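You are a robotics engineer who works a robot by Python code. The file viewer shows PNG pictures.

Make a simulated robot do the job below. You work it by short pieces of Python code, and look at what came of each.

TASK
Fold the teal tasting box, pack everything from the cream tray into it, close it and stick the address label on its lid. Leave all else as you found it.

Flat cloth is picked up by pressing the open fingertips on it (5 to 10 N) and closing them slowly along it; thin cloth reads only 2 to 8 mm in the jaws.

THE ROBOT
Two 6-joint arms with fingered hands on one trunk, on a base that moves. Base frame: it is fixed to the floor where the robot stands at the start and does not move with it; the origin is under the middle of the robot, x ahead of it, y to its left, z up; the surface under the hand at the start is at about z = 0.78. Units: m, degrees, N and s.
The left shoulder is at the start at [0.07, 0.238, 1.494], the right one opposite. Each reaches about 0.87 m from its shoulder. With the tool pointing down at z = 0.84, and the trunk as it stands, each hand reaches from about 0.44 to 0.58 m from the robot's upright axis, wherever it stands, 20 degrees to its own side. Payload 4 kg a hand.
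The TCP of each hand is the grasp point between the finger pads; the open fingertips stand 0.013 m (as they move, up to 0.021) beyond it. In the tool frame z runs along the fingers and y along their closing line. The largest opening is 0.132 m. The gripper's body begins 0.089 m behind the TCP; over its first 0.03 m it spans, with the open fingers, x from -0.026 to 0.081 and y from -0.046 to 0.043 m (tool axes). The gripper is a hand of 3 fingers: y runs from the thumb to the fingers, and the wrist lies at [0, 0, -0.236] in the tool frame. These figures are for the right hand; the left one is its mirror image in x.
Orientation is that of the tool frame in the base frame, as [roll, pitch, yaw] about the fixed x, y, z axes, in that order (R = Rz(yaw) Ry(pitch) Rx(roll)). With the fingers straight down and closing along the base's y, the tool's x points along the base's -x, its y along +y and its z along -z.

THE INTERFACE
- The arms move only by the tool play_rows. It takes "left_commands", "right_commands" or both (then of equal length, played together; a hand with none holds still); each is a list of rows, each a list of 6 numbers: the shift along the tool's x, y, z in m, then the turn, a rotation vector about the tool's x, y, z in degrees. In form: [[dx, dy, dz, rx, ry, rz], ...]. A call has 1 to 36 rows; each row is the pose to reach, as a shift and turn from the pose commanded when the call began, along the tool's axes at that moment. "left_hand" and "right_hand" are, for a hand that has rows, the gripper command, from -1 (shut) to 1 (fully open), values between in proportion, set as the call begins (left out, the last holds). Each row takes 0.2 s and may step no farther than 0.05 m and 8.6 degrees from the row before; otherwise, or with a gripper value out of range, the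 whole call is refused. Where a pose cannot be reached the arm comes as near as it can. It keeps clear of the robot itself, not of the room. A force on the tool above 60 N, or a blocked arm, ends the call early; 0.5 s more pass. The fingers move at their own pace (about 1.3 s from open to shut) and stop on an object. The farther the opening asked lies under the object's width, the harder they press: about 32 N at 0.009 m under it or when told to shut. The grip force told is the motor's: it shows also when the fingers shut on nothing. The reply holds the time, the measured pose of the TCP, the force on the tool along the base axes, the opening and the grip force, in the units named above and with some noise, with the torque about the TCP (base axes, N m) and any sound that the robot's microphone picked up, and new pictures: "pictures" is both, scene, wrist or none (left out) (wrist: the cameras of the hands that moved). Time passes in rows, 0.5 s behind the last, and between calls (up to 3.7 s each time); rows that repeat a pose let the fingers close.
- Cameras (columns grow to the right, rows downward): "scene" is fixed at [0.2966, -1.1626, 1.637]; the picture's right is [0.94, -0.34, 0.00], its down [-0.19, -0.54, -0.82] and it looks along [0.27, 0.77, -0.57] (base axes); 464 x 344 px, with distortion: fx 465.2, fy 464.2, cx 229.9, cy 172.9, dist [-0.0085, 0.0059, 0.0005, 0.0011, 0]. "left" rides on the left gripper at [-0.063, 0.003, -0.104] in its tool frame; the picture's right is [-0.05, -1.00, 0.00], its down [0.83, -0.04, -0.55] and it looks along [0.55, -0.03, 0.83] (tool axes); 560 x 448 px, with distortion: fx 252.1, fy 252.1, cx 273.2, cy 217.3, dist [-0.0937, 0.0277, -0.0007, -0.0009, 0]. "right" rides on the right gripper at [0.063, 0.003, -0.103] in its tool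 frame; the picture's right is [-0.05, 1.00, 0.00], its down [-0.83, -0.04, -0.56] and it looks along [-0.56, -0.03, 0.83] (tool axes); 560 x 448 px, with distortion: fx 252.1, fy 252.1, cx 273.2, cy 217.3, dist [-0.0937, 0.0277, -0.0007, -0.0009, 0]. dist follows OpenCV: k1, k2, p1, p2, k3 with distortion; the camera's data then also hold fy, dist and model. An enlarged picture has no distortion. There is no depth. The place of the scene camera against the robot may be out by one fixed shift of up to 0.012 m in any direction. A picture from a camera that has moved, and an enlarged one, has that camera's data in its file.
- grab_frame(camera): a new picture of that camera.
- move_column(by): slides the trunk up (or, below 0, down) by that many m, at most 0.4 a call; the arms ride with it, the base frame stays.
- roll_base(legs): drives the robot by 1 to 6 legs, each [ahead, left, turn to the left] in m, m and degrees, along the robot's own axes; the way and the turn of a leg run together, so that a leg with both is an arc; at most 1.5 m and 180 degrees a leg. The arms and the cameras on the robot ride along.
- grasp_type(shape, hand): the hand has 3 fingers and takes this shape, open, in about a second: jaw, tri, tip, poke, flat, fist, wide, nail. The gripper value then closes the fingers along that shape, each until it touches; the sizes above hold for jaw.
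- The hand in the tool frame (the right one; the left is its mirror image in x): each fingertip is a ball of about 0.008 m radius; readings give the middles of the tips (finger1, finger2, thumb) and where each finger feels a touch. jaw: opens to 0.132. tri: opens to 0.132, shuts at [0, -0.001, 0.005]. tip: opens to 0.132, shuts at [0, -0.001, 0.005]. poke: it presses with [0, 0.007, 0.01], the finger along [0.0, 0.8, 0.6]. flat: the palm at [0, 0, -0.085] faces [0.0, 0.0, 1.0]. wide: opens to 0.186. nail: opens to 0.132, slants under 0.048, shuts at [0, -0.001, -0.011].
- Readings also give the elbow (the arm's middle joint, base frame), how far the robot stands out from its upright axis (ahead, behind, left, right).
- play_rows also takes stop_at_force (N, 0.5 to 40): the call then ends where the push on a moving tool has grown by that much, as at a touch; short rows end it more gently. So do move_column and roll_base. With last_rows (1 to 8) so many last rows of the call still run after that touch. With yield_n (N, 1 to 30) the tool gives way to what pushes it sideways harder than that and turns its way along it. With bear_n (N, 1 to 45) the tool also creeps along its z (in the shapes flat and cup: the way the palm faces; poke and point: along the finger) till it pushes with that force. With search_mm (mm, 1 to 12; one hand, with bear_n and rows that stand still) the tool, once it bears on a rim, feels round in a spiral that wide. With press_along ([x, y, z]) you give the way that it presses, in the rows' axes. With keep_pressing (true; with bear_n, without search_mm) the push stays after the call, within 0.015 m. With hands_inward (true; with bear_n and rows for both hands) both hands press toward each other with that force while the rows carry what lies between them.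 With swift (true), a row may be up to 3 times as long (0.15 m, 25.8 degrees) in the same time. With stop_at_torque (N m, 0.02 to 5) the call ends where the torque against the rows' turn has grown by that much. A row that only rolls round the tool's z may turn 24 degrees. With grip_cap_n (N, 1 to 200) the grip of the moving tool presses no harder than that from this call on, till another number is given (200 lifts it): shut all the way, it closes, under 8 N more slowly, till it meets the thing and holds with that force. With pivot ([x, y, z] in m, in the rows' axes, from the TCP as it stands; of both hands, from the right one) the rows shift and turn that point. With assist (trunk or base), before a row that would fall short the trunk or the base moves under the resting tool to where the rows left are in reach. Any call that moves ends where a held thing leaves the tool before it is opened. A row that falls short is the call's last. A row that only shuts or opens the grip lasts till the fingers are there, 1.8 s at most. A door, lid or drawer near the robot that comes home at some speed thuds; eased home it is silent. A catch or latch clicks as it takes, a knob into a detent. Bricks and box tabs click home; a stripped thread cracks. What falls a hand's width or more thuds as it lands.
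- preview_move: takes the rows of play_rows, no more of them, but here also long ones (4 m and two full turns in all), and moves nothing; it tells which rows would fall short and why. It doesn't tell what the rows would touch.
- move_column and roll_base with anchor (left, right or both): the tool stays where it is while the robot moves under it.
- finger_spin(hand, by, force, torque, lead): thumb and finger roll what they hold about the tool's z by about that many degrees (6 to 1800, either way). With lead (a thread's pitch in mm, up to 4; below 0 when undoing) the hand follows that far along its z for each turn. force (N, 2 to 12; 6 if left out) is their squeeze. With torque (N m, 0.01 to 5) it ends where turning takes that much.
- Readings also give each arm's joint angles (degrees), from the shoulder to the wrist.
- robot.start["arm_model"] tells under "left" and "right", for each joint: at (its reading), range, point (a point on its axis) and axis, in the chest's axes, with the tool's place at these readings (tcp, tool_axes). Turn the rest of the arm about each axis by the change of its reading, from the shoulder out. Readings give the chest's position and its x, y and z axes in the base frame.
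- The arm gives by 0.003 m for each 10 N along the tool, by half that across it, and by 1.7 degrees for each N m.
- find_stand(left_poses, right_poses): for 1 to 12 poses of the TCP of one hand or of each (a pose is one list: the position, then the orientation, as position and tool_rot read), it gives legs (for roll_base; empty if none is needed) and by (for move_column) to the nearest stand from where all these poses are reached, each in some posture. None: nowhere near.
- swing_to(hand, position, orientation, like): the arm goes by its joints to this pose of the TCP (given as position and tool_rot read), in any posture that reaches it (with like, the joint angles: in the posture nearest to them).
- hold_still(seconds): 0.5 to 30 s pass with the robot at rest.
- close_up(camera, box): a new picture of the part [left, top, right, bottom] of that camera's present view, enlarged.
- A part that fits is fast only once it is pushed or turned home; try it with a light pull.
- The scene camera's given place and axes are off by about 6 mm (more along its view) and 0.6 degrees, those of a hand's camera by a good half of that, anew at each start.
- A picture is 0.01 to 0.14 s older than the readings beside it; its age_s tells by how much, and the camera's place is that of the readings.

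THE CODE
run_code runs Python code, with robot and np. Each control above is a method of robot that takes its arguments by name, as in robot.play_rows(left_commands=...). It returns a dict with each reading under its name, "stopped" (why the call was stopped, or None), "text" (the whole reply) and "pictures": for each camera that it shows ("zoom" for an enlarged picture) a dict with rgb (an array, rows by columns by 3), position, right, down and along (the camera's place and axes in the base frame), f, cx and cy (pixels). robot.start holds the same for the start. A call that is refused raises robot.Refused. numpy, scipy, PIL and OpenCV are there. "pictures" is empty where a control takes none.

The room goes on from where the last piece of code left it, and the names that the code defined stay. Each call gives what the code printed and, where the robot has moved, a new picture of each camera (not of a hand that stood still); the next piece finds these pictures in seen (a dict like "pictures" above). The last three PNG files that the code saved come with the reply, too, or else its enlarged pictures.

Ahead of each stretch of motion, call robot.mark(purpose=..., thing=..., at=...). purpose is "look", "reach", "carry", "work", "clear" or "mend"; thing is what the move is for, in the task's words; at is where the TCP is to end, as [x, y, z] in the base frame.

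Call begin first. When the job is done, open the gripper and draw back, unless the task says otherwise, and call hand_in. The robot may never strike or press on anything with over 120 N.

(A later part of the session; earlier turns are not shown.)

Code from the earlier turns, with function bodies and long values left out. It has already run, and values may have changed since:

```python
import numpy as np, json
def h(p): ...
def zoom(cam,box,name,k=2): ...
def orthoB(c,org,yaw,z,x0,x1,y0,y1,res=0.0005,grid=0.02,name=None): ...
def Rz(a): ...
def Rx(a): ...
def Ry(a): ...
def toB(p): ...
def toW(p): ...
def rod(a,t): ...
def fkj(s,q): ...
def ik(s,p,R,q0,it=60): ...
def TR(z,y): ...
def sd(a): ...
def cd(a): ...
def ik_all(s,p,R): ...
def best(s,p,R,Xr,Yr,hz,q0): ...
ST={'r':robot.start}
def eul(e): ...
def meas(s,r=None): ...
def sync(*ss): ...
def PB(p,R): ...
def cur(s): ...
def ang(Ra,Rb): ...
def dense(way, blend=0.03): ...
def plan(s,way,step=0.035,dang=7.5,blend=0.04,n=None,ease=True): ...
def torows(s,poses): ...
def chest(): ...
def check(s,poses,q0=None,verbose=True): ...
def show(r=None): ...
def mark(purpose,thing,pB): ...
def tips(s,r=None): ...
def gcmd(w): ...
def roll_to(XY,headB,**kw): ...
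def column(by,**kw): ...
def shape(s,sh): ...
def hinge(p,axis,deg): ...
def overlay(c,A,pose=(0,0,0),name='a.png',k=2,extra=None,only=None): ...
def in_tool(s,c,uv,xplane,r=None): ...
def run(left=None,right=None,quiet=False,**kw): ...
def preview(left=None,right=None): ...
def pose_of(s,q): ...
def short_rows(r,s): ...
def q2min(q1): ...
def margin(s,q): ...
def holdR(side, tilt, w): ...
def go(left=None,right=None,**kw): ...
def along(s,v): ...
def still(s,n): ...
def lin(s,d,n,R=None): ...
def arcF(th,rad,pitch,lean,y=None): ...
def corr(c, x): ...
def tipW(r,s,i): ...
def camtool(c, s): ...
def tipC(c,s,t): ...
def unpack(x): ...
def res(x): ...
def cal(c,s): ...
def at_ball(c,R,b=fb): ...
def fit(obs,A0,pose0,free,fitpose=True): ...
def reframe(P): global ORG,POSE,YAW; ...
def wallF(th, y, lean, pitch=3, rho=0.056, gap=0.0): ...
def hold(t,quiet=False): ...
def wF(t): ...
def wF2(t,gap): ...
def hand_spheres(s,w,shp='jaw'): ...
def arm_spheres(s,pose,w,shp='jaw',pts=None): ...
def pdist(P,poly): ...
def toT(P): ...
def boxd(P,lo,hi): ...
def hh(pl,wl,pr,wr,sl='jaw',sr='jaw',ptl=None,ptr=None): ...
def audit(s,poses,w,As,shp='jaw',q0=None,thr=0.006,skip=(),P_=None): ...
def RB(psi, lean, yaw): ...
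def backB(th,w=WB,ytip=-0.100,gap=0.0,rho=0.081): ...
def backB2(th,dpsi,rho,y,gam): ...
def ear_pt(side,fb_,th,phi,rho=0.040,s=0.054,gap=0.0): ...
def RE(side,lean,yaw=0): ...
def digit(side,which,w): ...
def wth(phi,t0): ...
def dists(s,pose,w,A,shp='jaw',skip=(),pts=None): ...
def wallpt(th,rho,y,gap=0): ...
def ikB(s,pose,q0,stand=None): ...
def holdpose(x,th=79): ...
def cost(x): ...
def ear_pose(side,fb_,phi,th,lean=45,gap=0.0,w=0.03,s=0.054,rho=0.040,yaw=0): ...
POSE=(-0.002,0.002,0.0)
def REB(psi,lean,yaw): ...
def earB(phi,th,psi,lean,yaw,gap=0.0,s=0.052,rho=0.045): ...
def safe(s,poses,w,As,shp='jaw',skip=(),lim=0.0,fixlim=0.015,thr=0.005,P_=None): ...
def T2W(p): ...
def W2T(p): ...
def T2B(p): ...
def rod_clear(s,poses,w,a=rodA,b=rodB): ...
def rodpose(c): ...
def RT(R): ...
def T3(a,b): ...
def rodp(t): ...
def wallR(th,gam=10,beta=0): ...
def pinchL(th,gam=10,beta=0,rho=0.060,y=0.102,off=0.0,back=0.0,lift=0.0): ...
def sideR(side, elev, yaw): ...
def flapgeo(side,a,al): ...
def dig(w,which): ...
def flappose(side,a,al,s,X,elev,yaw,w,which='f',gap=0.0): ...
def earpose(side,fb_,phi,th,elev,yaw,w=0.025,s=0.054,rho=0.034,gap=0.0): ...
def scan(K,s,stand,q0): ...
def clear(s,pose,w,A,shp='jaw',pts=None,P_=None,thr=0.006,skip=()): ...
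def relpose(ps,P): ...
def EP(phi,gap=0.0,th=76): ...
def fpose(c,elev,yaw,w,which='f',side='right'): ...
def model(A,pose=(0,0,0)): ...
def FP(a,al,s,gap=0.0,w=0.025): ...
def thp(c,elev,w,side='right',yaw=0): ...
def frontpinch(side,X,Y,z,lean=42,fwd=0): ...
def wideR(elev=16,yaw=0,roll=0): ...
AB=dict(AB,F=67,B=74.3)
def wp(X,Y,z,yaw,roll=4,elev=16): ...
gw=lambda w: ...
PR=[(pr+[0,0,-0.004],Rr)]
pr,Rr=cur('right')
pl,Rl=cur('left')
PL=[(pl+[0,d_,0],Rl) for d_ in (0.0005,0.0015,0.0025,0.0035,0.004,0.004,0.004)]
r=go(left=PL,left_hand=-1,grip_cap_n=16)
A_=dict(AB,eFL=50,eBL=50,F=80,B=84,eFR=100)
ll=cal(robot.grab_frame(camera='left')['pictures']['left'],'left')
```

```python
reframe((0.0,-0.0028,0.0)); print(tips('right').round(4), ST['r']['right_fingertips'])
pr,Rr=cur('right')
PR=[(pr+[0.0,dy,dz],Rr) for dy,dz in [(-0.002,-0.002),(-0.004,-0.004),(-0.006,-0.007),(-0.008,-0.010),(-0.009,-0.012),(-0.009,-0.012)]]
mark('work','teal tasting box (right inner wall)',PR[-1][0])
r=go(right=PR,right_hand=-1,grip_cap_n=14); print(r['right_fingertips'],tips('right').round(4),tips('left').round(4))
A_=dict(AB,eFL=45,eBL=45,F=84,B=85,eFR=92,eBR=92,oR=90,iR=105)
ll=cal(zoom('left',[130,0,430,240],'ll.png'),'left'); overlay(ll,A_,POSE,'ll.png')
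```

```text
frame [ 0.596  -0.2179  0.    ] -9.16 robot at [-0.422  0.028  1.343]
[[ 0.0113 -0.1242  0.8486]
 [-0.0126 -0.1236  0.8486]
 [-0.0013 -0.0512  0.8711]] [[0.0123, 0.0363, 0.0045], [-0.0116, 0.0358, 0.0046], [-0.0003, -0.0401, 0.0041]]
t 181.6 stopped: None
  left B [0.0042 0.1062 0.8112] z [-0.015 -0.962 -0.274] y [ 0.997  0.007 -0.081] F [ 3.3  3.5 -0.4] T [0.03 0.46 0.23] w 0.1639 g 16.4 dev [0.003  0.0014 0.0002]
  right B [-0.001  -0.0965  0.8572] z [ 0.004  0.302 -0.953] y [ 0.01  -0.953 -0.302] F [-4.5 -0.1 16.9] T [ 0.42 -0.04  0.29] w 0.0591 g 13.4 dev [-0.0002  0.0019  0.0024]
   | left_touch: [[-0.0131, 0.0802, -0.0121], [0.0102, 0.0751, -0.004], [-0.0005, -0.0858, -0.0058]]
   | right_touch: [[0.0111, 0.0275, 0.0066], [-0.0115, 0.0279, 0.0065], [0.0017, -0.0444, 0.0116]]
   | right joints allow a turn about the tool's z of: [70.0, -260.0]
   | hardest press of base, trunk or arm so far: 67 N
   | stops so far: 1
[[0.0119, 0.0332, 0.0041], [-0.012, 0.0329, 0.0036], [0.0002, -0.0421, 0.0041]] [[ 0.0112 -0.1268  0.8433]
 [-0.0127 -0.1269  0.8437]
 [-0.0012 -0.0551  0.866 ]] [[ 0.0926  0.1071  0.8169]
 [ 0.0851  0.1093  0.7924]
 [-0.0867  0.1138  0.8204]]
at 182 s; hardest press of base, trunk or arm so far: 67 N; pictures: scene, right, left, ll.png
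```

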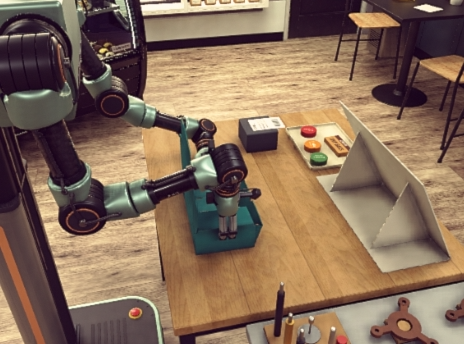

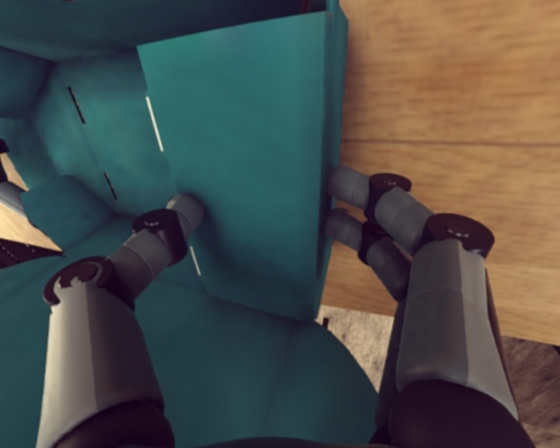

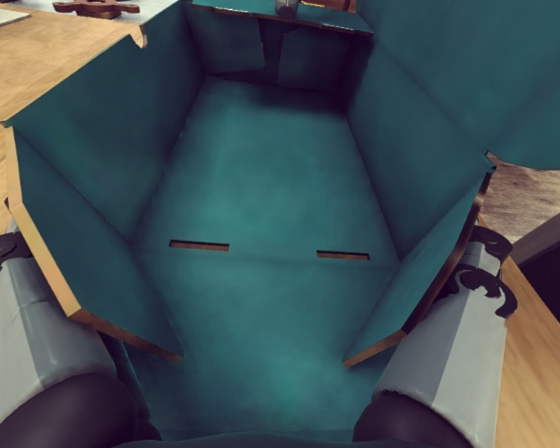

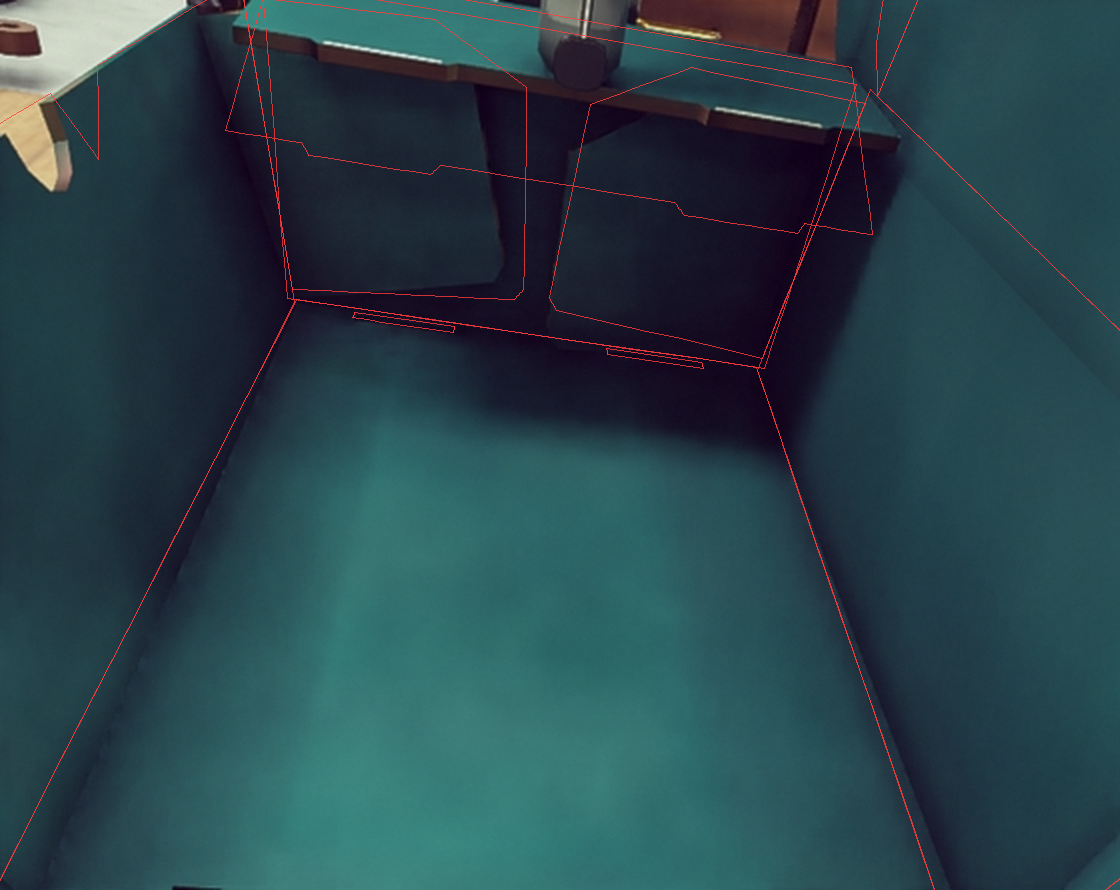

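```python
pl,Rl=cur('left')
PL=[(pl+np.array([-0.0035,0.001,0.0015])*t,Ry(-1.5*t)@Rl) for t in (0.4,0.8,1,1,1,1)]
mark('mend','teal tasting box (front and back wall)',PL[-1][0])
r=go(left=PL,grip_cap_n=8); print(r['right_fingertips'],tips('right').round(4),tips('left').round(4))
A_=dict(AB,eFL=45,eBL=45,F=80,B=86,eFR=92,eBR=92,oR=92,iR=90)
ll=cal(zoom('left',[130,0,430,240],'ll.png'),'left'); overlay(ll,A_,POSE,'ll.png')
zr=cal(zoom('right',[100,0,400,340],'zr.png'),'right'); overlay(zr,A_,POSE,'zr.png')
```

```text
t 182.9 stopped: None
  left B [0.001  0.1064 0.8123] z [-0.011 -0.96  -0.28 ] y [ 0.998  0.006 -0.057] F [ 3.7  2.1 -1.2] T [0.03 0.35 0.18] w 0.1642 g 8.3 dev [ 0.0034  0.0006 -0.0002]
  right B [-0.0007 -0.0982  0.8579] z [ 0.004  0.306 -0.952] y [ 0.017 -0.952 -0.306] F [-6.1 -1.8 17.1] T [ 0.51 -0.08  0.49] w 0.0591 g 13.9 dev [0.0001 0.0002 0.0031]
   | left_mean force: [5.3, 1.98, -1.47]
   | left_touch: [[-0.0141, 0.08, -0.0116], [0.0102, 0.0753, -0.0046], [-0.0006, -0.086, -0.0039]]
   | right_mean force: [-5.49, -0.68, 17.15]
   | right_touch: [[0.0102, 0.028, 0.0065], [-0.0116, 0.0278, 0.006], [0.0018, -0.0436, 0.0113]]
   | left joints allow a turn about the tool's z of: [150.0, -190.0]
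   | hardest press of base, trunk or arm so far: 67 N
   | stops so far: 1
[[0.0119, 0.0332, 0.0041], [-0.012, 0.0329, 0.0036], [0.0002, -0.0421, 0.0041]] [[ 0.0117 -0.1284  0.844 ]
 [-0.0122 -0.1286  0.8443]
 [-0.0012 -0.0568  0.8669]] [[ 0.0907  0.1082  0.82  ]
 [ 0.0813  0.1099  0.7958]
 [-0.0901  0.1141  0.8194]]
at 183 s; hardest press of base, trunk or arm so far: 67 N; pictures: scene, left, ll.png, zr.png
```

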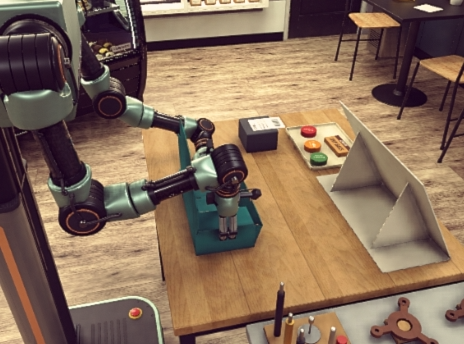

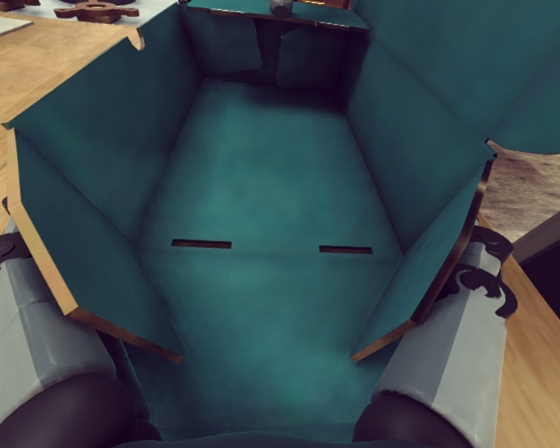

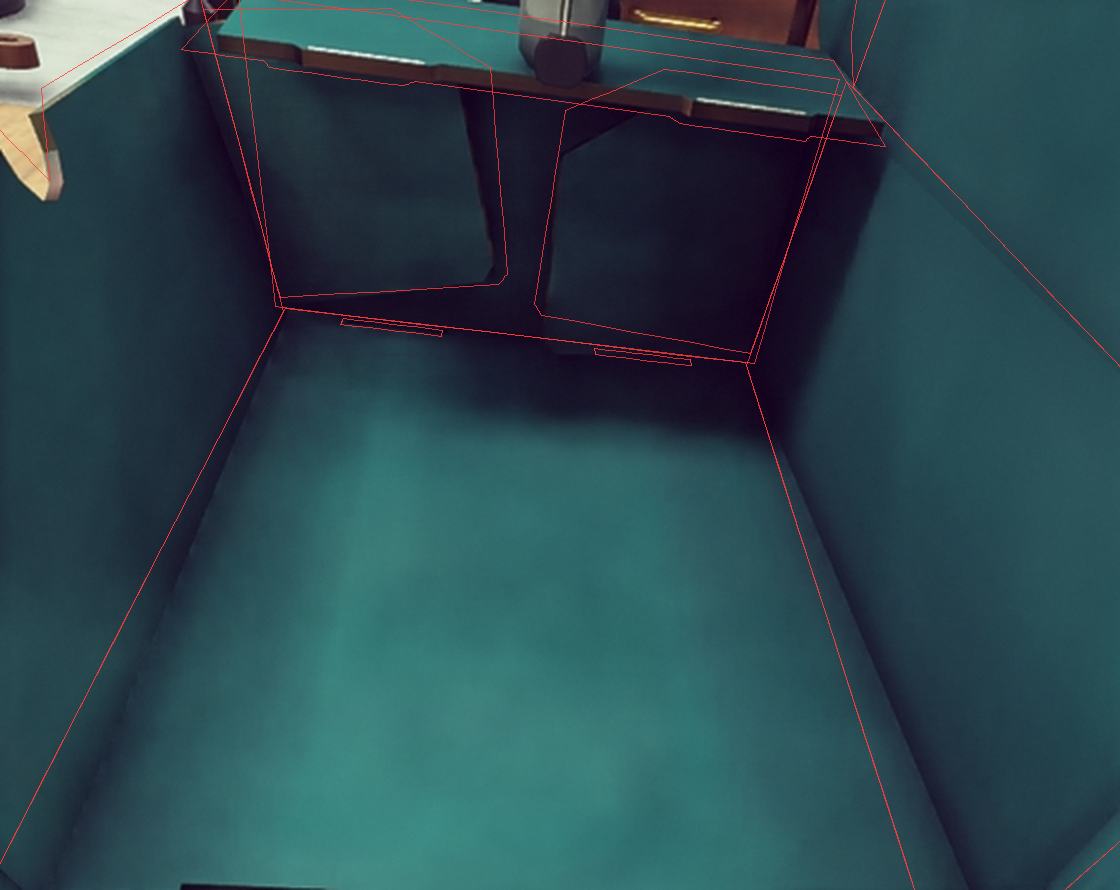

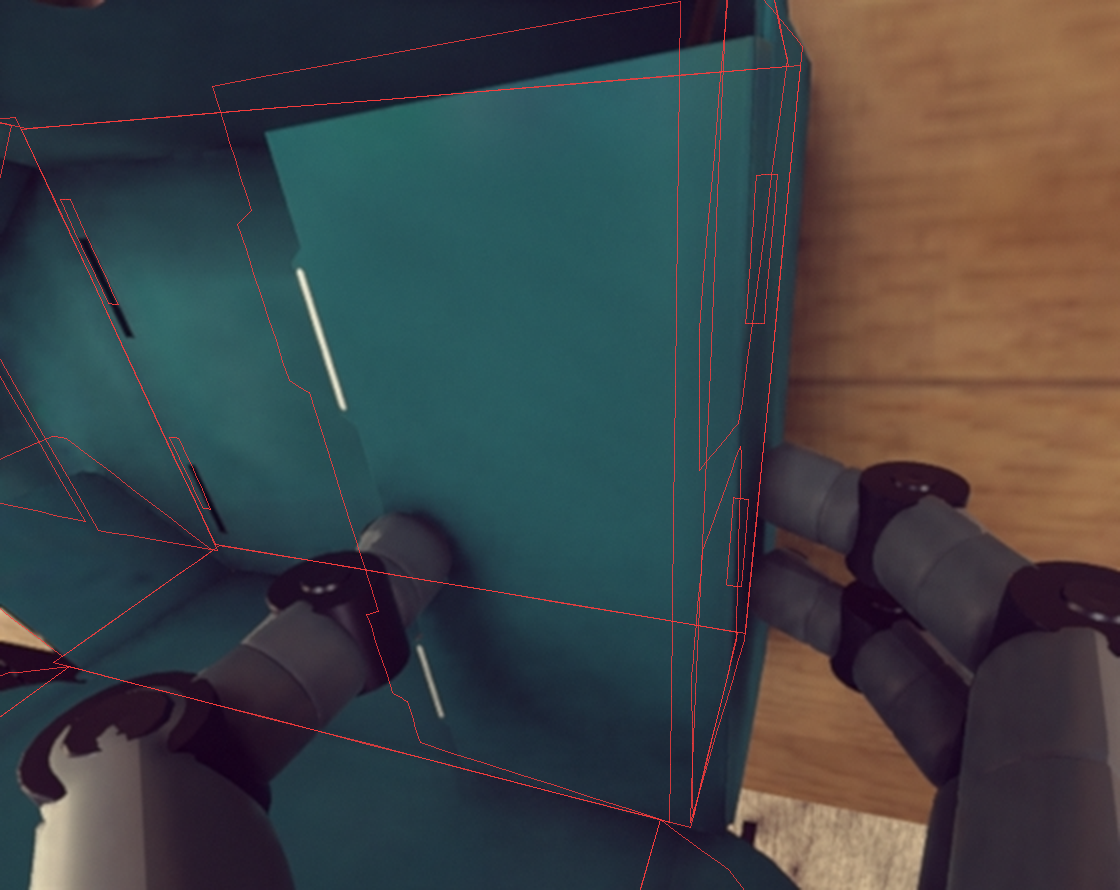

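```python
lf=cal(robot.grab_frame(camera='left')['pictures']['left'],'left')
obs=[(ll,h(a),n,i) for a,n,i in [((220,52),'iR',1),((884,137),'iR',10),((42,106),'F',4),((492,268),'eFR',2),((561,155),'eBR',3)]]
obs+=[(zr,h(a),n,i) for a,n,i in [((84,238),'slotL0',1),((132,336),'slotL0',0),((192,465),'slotL1',0),((225,532),'slotL1',1),((265,132),'iR',1),((755,37),'iR',0),((811,62),'oR',0)]]
obs+=[(lf,a,n,i) for a,n,i in [((172,240),'slotL0',1),((231,242),'slotL0',0),((319,246),'slotL1',0),((372,248),'slotL1',1),((8,124),'F',1),((495,154),'B',1)]]
A1,P1=fit(obs,A_,np.array((0.0,0.0,0.)),['F','B','eFR','eBR','oR','iR'])
z1=cal(zoom('left',[320,0,400,64],'z1.png'),'left'); overlay(z1,A1,P1,'z1.png',only=['iR','B','lid','eBR'])
z2=cal(zoom('right',[180,230,360,374],'z2.png'),'right')
z3=cal(zoom('scene',[175,185,275,260],'z3.png'),'scene')
```

```text
pose [-0.0065 -0.0046  1.9199] {'F': 73.6, 'B': 91.9, 'eFR': 110.5, 'eBR': 104.8, 'oR': 87.5, 'iR': 95.1} err mm [0.5 1.6 1.2 1.1 0.1 2.7 2.3 2.8 2.6 1.4 1.1 0.1 1.3 1.8 1.8 1.8 1.4 0.5]
at 183 s; hardest press of base, trunk or arm so far: 67 N; pictures: z1.png, z2.png, z3.png
```

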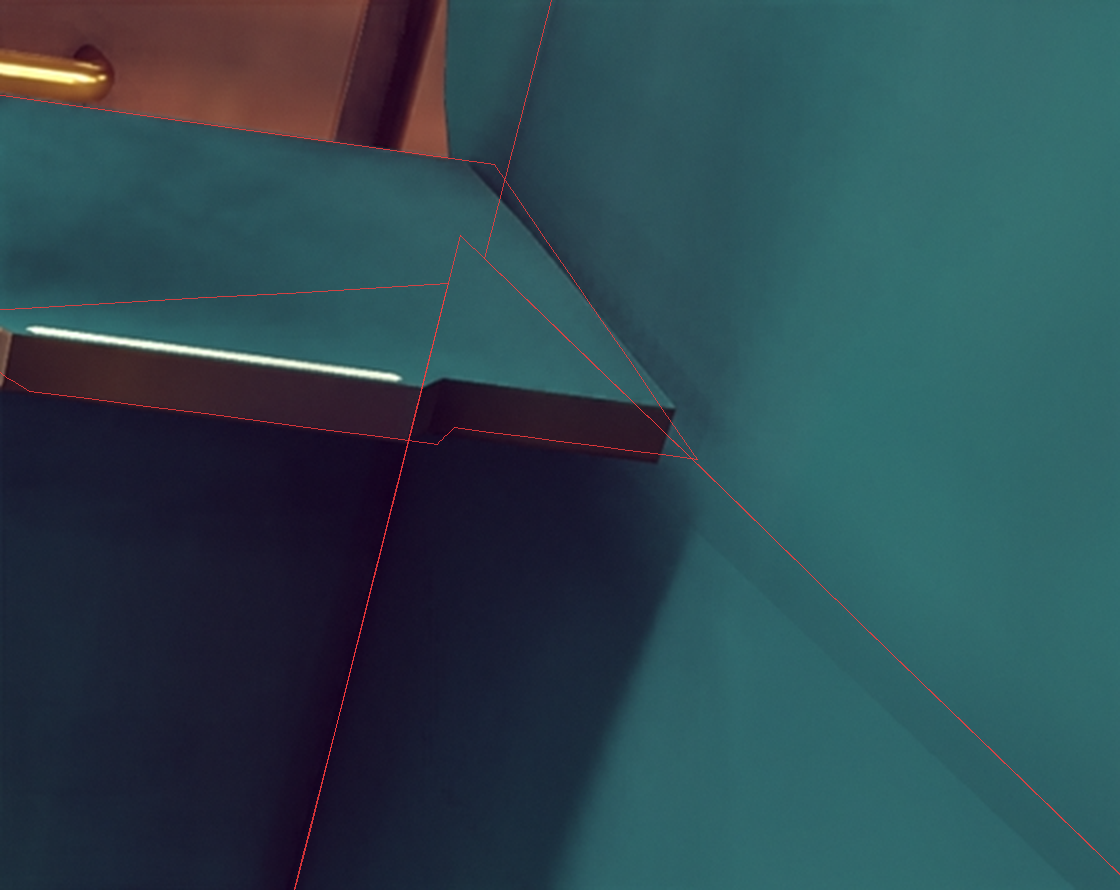

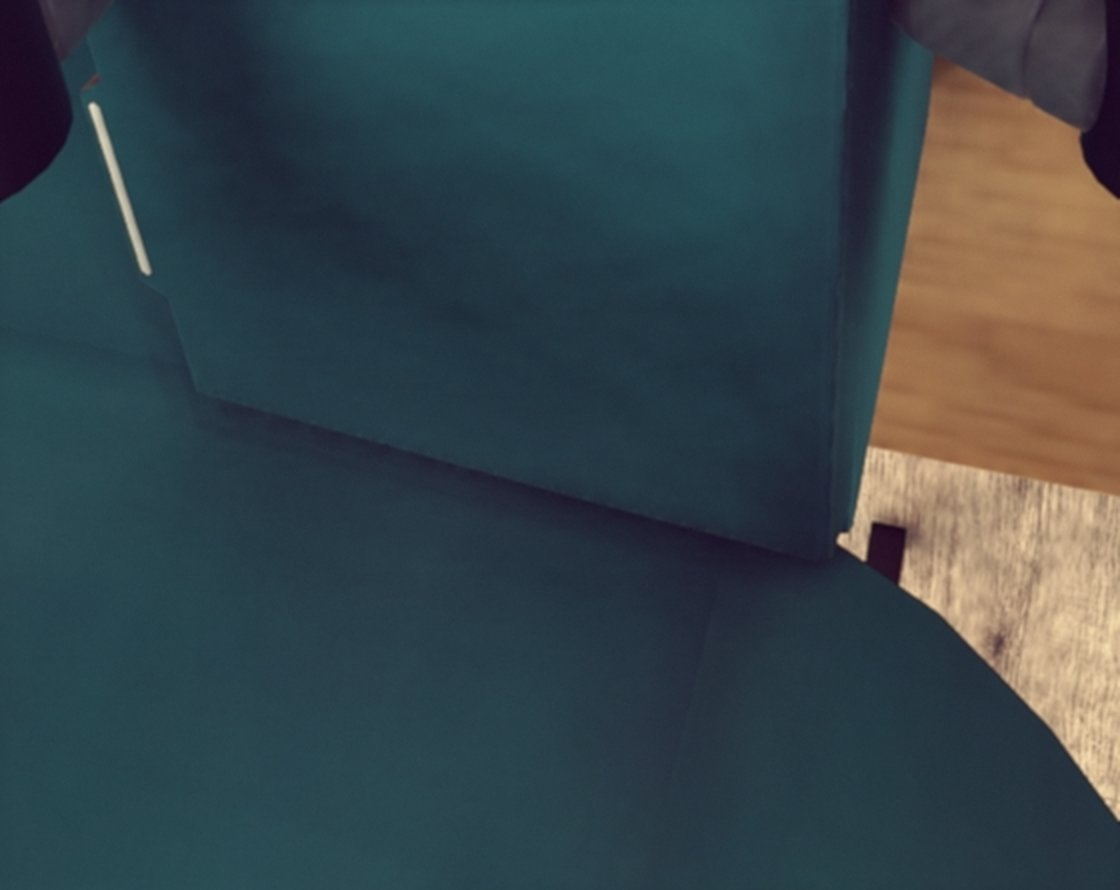

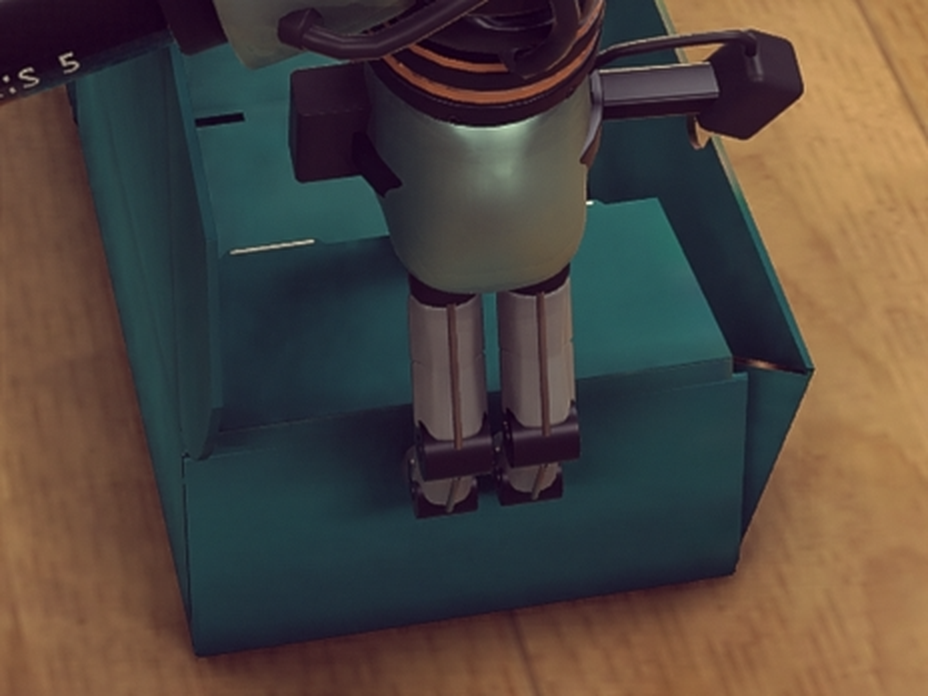

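```python
reframe((-0.0065,-0.004,1.8)); 
pr,Rr=cur('right'); print(pr,toB(meas('right')[0]))
mark('mend','teal tasting box (front and back wall)',[0.005,0.104,0.817])
r=go(right=[(pr+[0.0,0.001,0.005],Rr),(pr+[0.0,0.002,0.009],Rr)],right_hand=gcmd(0.056),grip_cap_n=8,quiet=True)
sync('left'); pl,Rl=cur('left'); print(pl)
t1=wp(0.006,0.101,0.816,0,-5)
PL=[(pl,Rl),(pl+[0,-0.002,0],Rl)]+plan('left',[t1],n=3,ease=False)[1:]+[t1]
r=go(left=PL,left_hand=1); print(tips('left').round(4),tips('right').round(4))
A_=dict(AB,eFL=45,eBL=45,F=70,B=78,eFR=110,eBR=92,oR=90,iR=90)
ll=cal(robot.grab_frame(camera='left')['pictures']['left'],'left'); overlay(ll,A_,POSE,'ll.png')
```

```text
frame [ 0.5889 -0.2208  0.    ] -7.36 robot at [-0.415  0.045  1.344]
[ 0.00273106 -0.09449788  0.8548    ] [ 0.00279974 -0.09431504  0.8579    ]
[0.01090042 0.11000475 0.8141    ]
t 186.8 stopped: None
  left B [0.0042 0.1004 0.8151] z [ 0.024 -0.962 -0.271] y [ 0.995 -0.002  0.097] F [1.2 3.2 0.4] T [-0.04  0.11  0.08] w 0.1847 g 0.1 dev [-0.0018 -0.0006 -0.0009]
  right B [ 0.0035 -0.0941  0.8589] z [ 0.01   0.282 -0.959] y [-0.027 -0.959 -0.282] F [-1.6 -2.9  1.2] T [-0.07  0.02  0.14] w 0.0582 g 8.2 dev [ 0.0008 -0.0016 -0.0049]
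   | left_touch: [[-0.014, 0.0908, -0.0176], -, [-0.0039, -0.0357, -0.0711]]
   | right_touch: [[0.0105, 0.03, 0.0059], [-0.0123, 0.0301, 0.0078], [0.003, -0.0422, 0.0138]]
   | left joints allow a turn about the tool's z of: [140.0, -200.0]
   | hardest press of base, trunk or arm so far: 67 N
   | stops so far: 1
[[ 0.1033  0.1079  0.8399]
 [ 0.1053  0.1158  0.8165]
 [-0.0968  0.1158  0.8092]] [[ 0.0146 -0.1268  0.8433]
 [-0.0092 -0.1261  0.8438]
 [ 0.0045 -0.0546  0.8658]]
at 187 s; hardest press of base, trunk or arm so far: 67 N; pictures: scene, left, ll.png
```

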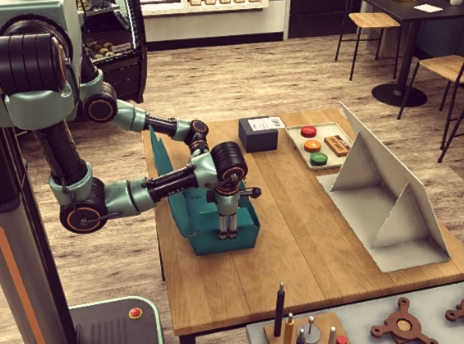

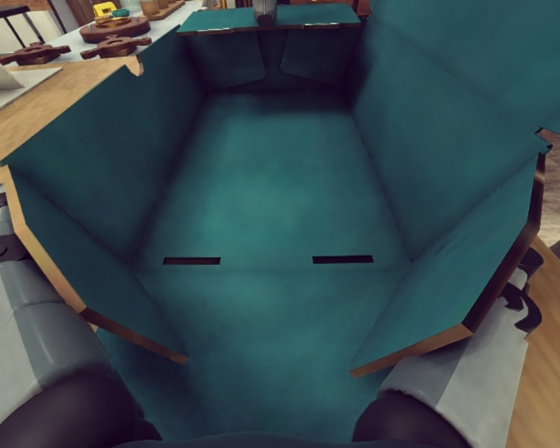

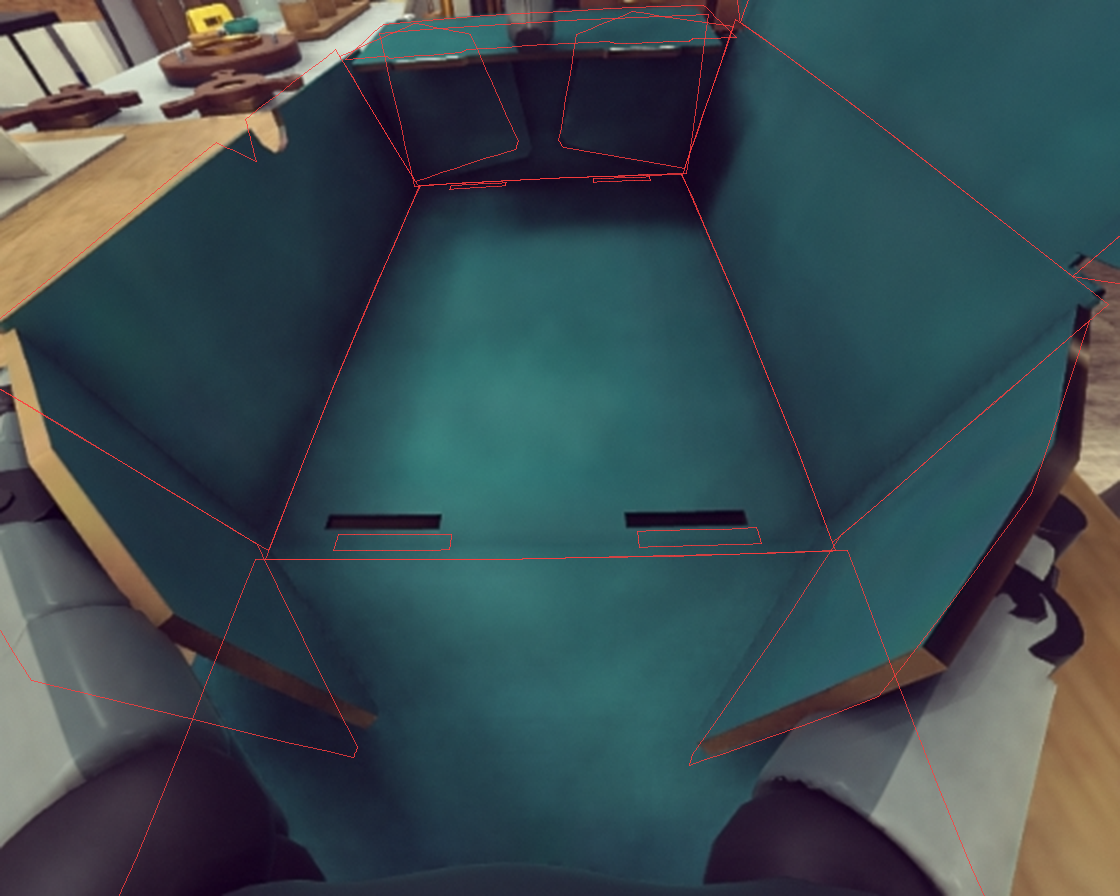

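```python
reframe((0.0028,-0.0045,0.3)); sync('right')
pl,Rl=cur('left'); pr,Rr=cur('right')
mark('work','teal tasting box (front and back wall)',pl+[0,0.003,0])
r=go(left=[(pl+[0,d_,0],Rl) for d_ in (0.0005,0.0015,0.002,0.0025)],left_hand=gw(0.168),grip_cap_n=12,quiet=True)
print(tips('left').round(4),r['left_finger_force'])
PR=[(pr+[0.0,dy,dz],Rr) for dy,dz in [(-0.002,-0.003),(-0.004,-0.007),(-0.006,-0.011),(-0.007,-0.014),(-0.007,-0.014),(-0.007,-0.014)]]
mark('work','teal tasting box (right inner wall)',PR[-1][0])
r=go(right=PR,right_hand=-1,grip_cap_n=12,stop_at_force=25); print(r['right_fingertips'],tips('right').round(4),tips('left').round(4))
A_=dict(AB,eFL=45,eBL=45,F=85,B=84,eFR=92,eBR=92,oR=90,iR=115)
ll=cal(zoom('left',[130,0,430,240],'ll.png'),'left'); overlay(ll,A_,POSE,'ll.png')
```

```text
frame [ 0.5911 -0.2256  0.    ] -7.06 robot at [-0.417  0.052  1.344]
[[ 0.0991  0.1145  0.84  ]
 [ 0.094   0.1152  0.8146]
 [-0.0961  0.1198  0.8088]] 4.9
t 189.8 stopped: None
  left B [0.0021 0.1089 0.8159] z [ 0.023 -0.963 -0.268] y [ 0.995 -0.004  0.098] F [2.  2.1 0.8] T [-0.03 -0.01  0.15] w 0.1692 g 4.6 dev [-0.0016  0.0009 -0.0001]
  right B [ 0.0006 -0.0924  0.8537] z [ 0.017  0.292 -0.956] y [-0.03  -0.956 -0.292] F [-1.7  2.4 14.5] T [0.04 0.01 0.16] w 0.0585 g 12.2 dev [0.0003 0.0042 0.0088]
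   | left_mean force: [2.15, 2.2, 0.0]
   | left_touch: [[-0.0112, 0.0474, -0.0624], [0.0098, 0.0801, -0.0082], [-0.0036, -0.0359, -0.07]]
   | right_mean force: [-1.86, 1.74, 15.51]
   | right_touch: [[0.0113, 0.0259, 0.0062], [-0.0114, 0.0275, 0.0055], [0.0012, -0.0428, 0.0109]]
   | right joints allow a turn about the tool's z of: [70.0, -260.0]
   | hardest press of base, trunk or arm so far: 67 N
   | stops so far: 1
[[0.0117, 0.0313, 0.0038], [-0.0126, 0.0327, 0.0043], [0.0004, -0.0421, 0.0041]] [[ 0.0114 -0.1216  0.841 ]
 [-0.013  -0.122   0.8399]
 [ 0.0023 -0.051   0.8621]] [[ 0.0942  0.1125  0.8389]
 [ 0.0911  0.1154  0.814 ]
 [-0.0917  0.1182  0.8089]]
at 190 s; hardest press of base, trunk or arm so far: 67 N; pictures: scene, right, left, ll.png
```

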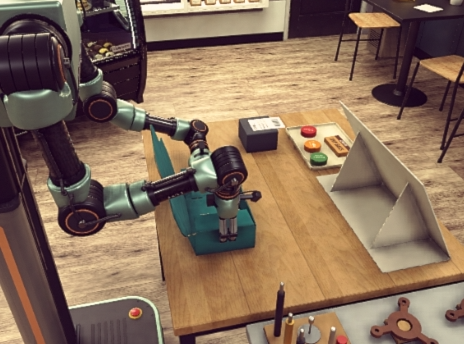

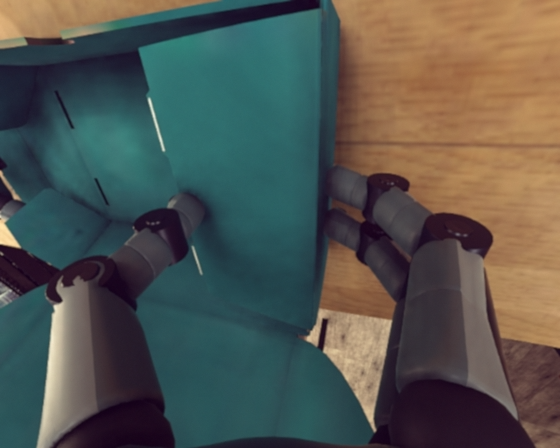

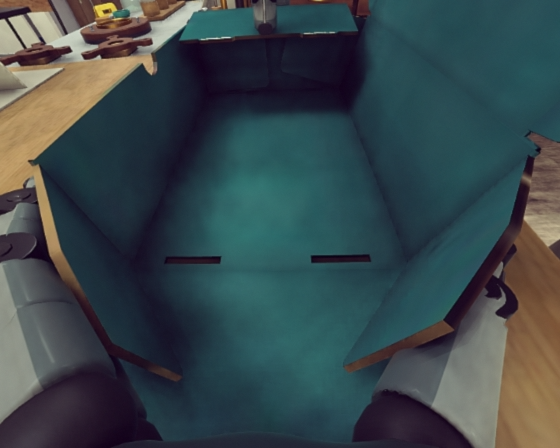

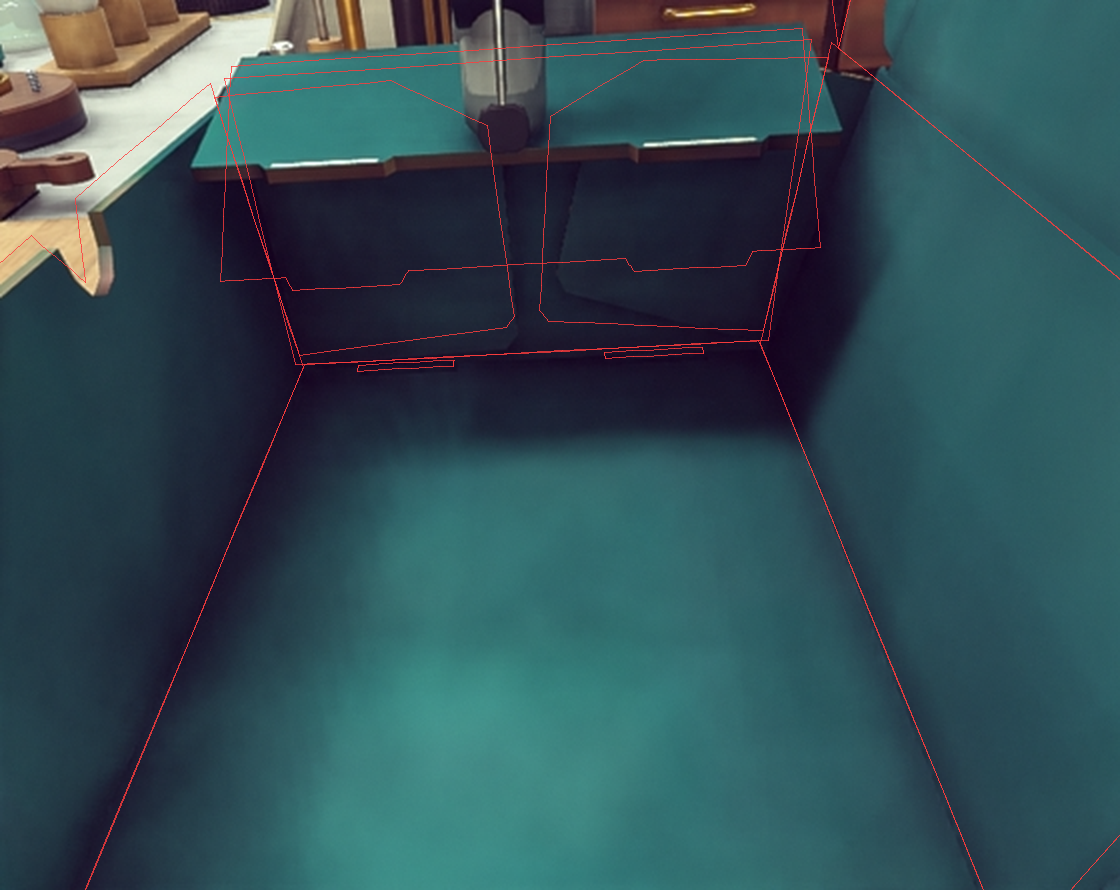

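```python
pl,Rl=cur('left'); pr,Rr=cur('right')
mark('work','teal tasting box (front and back wall)',pl)
r=go(left=[(pl+[0.001*t,0,0],Rl) for t in (0.5,1,1,1,1,1,1)],right=[(pr+[0,0.001,0.004],Rr)],left_hand=gw(0.156),grip_cap_n=11)
print(r['right_fingertips'],tips('right').round(4),tips('left').round(4))
A_=dict(AB,eFL=45,eBL=45,F=88,B=86,eFR=92,eBR=92,oR=90,iR=105)
ll=cal(zoom('left',[130,0,430,240],'ll.png'),'left'); overlay(ll,A_,POSE,'ll.png')
```

```text
t 191.8 stopped: None
  left B [0.0021 0.1077 0.8146] z [ 0.023 -0.963 -0.27 ] y [ 0.995 -0.004  0.1  ] F [ 0.9  2.9 -0.7] T [-0.08 -0.06  0.23] w 0.1638 g 11.4 dev [-0.0027 -0.0003 -0.0014]
  right B [ 0.0002 -0.0945  0.8536] z [ 0.017  0.294 -0.956] y [-0.036 -0.955 -0.294] F [-0.  -2.3  7.8] T [ 0.15 -0.   -0.03] w 0.0526 g 11.1 dev [-0.      0.0012  0.0047]
   | left_mean force: [1.65, 3.15, -0.13]
   | left_touch: [[-0.0125, 0.079, -0.012], [0.0105, 0.0769, -0.0066], [-0.0024, -0.0849, -0.0127]]
   | right_mean force: [-0.88, -0.37, 8.13]
   | right_touch: [[0.0114, 0.026, 0.0061], [-0.0128, 0.0272, 0.0055], [-0.0009, -0.0374, 0.0104]]
   | left joints allow a turn about the tool's z of: [140.0, -200.0]
   | right joints allow a turn about the tool's z of: [70.0, -260.0]
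   | hardest press of base, trunk or arm so far: 67 N
   | stops so far: 1
[[0.0127, 0.0324, 0.0048], [-0.0126, 0.0327, 0.0043], [0.0011, -0.0366, 0.0028]] [[ 0.0118 -0.1245  0.8396]
 [-0.0135 -0.1239  0.8398]
 [ 0.0027 -0.0587  0.8617]] [[ 0.0878  0.108   0.8362]
 [ 0.0862  0.1117  0.8114]
 [-0.0908  0.1147  0.8078]]
at 192 s; hardest press of base, trunk or arm so far: 67 N; pictures: scene, right, left, ll.png
```

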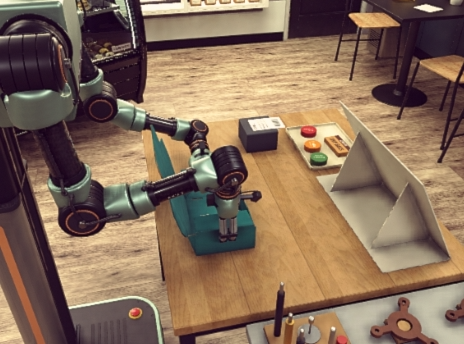

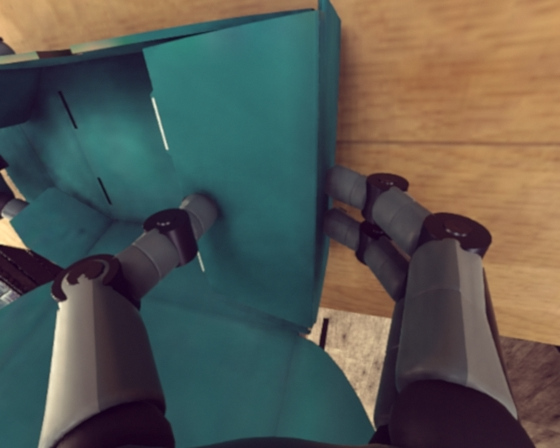

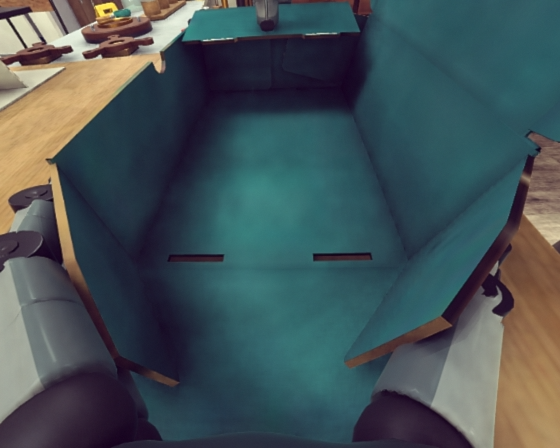

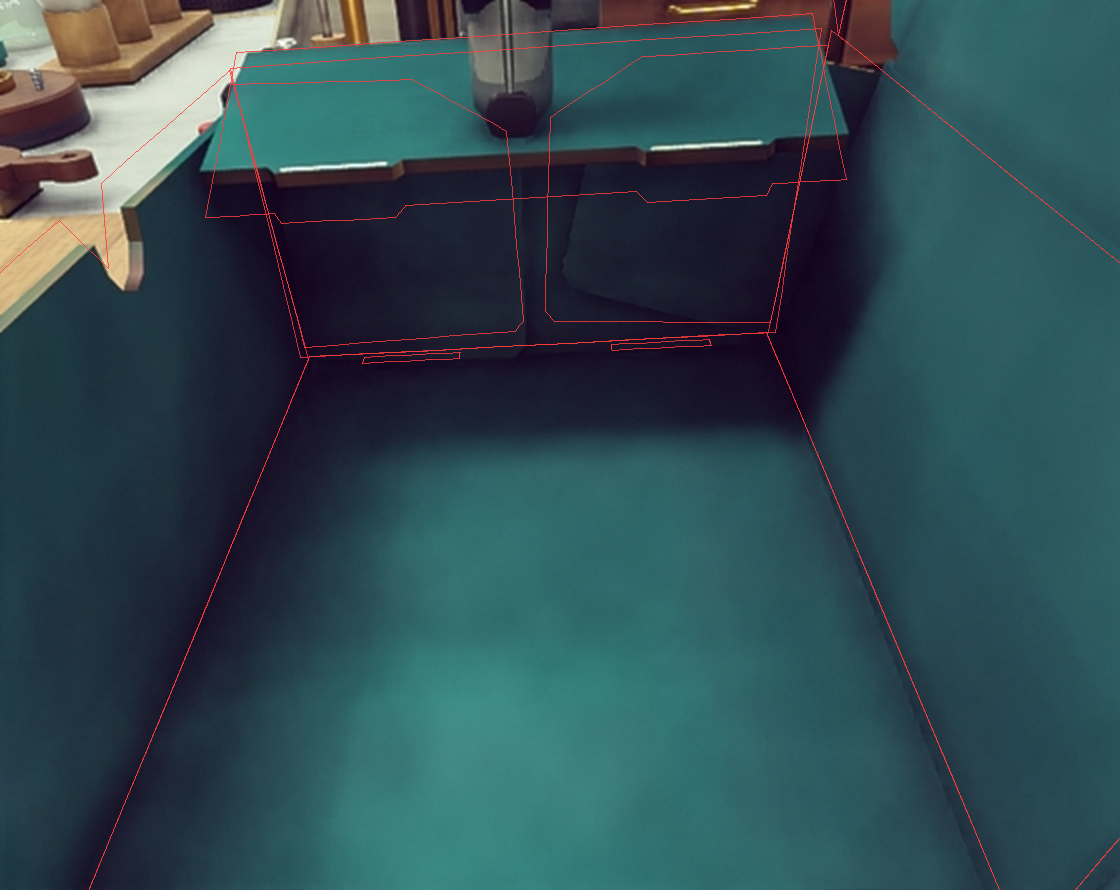

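```python
sync('right'); pr,Rr=cur('right')
mark('mend','teal tasting box (front and back wall)',[0.002,0.104,0.818])
sync('left'); pl,Rl=cur('left')
t1=wp(0.002,0.1015,0.8185,0,0.5)
PL=[(pl,Rl),(pl+[0,-0.002,0],Rl)]+plan('left',[t1],n=3,ease=False)[1:]+[t1]
PR=[(pr+[0.0,-0.001,0.006],Rr),(pr+[0.0,-0.002,0.012],Rr),(pr+[0.0,-0.003,0.016],Rr)]
r=go(left=PL,right=PR,left_hand=1,right_hand=gcmd(0.052),grip_cap_n=7); print(tips('left').round(4),tips('right').round(4))
pl,Rl=cur('left')
mark('work','teal tasting box (front and back wall)',pl+[0,0.003,0])
r=go(left=[(pl+[0,d_,0],Rl) for d_ in (0.0005,0.001,0.002,0.003,0.0035,0.004,0.004,0.004,0.004)],left_hand=gw(0.165),grip_cap_n=12); print(tips('left').round(4),tips('right').round(4))
A_=dict(AB,eFL=45,eBL=45,F=85,B=85,eFR=92,eBR=92,oR=90,iR=85)
lf=cal(robot.grab_frame(camera='left')['pictures']['left'],'left'); overlay(lf,A_,POSE,'lf.png')
zs=cal(zoom('scene',[160,170,290,268],'zs.png'),'scene'); overlay(zs,A_,POSE,'zs.png')
```

```text
t 194.0 stopped: None
  left B [0.0015 0.1015 0.8191] z [-0.011 -0.962 -0.272] y [ 1.    -0.008 -0.013] F [ 0.7  0.9 -0.1] T [-0.03 -0.01 -0.01] w 0.1859 g 0.1 dev [-0.0005 -0.      0.0006]
  right B [-0.0011 -0.0993  0.8666] z [ 0.013  0.289 -0.957] y [-0.037 -0.957 -0.289] F [ 0.3 -0.9  0.4] T [ 0.    0.05 -0.01] w 0.0526 g 0.0 dev [-0.0013 -0.0018 -0.003 ]
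   | left_touch: [[-0.013, 0.0445, -0.061], -, [-0.0043, -0.0397, -0.0682]]
   | right_touch: [-, [-0.0121, 0.0273, 0.0072], [-0.0018, -0.037, 0.0134]]
   | left joints allow a turn about the tool's z of: [150.0, -190.0]
   | right joints allow a turn about the tool's z of: [70.0, -270.0]
   | hardest press of base, trunk or arm so far: 67 N
   | stops so far: 1
[[ 0.1062  0.1107  0.8331]
 [ 0.1047  0.1164  0.8105]
 [-0.0994  0.1167  0.8247]] [[ 0.0098 -0.1303  0.8522]
 [-0.0139 -0.1296  0.8517]
 [ 0.0007 -0.0633  0.8733]]
t 197.1 stopped: None
  left B [0.0023 0.105  0.819 ] z [-0.011 -0.962 -0.274] y [ 1.    -0.008 -0.012] F [-0.3  1.1  1.7] T [ 0.   -0.01 -0.05] w 0.1732 g 4.7 dev [ 0.0003 -0.0005  0.0005]
  right B [-0.0011 -0.0994  0.8665] z [ 0.013  0.289 -0.957] y [-0.037 -0.957 -0.289] F [ 0.4 -1.3  1. ] T [ 0.01 -0.03 -0.01] w 0.0519 g 0.0 dev [-0.0013 -0.0019 -0.0031]
   | left_mean force: [-0.34, 0.88, 0.32]
   | left_touch: [[-0.011, 0.0509, -0.0578], -, [-0.0029, -0.0837, -0.0096]]
   | right_mean force: [0.05, -0.68, 0.5]
   | right_touch: [-, [-0.0112, 0.0263, 0.0078], [-0.0009, -0.0356, 0.0131]]
   | left joints allow a turn about the tool's z of: [150.0, -190.0]
   | hardest press of base, trunk or arm so far: 67 N
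   | stops so far: 1
[[ 0.0967  0.1077  0.8322]
 [ 0.0942  0.1141  0.8082]
 [-0.0903  0.1142  0.8214]] [[ 0.0099 -0.132   0.8516]
 [-0.0139 -0.1297  0.8516]
 [ 0.0009 -0.0644  0.8728]]
at 197 s; hardest press of base, trunk or arm so far: 67 N; pictures: scene, right, left, lf.png, zs.png
```

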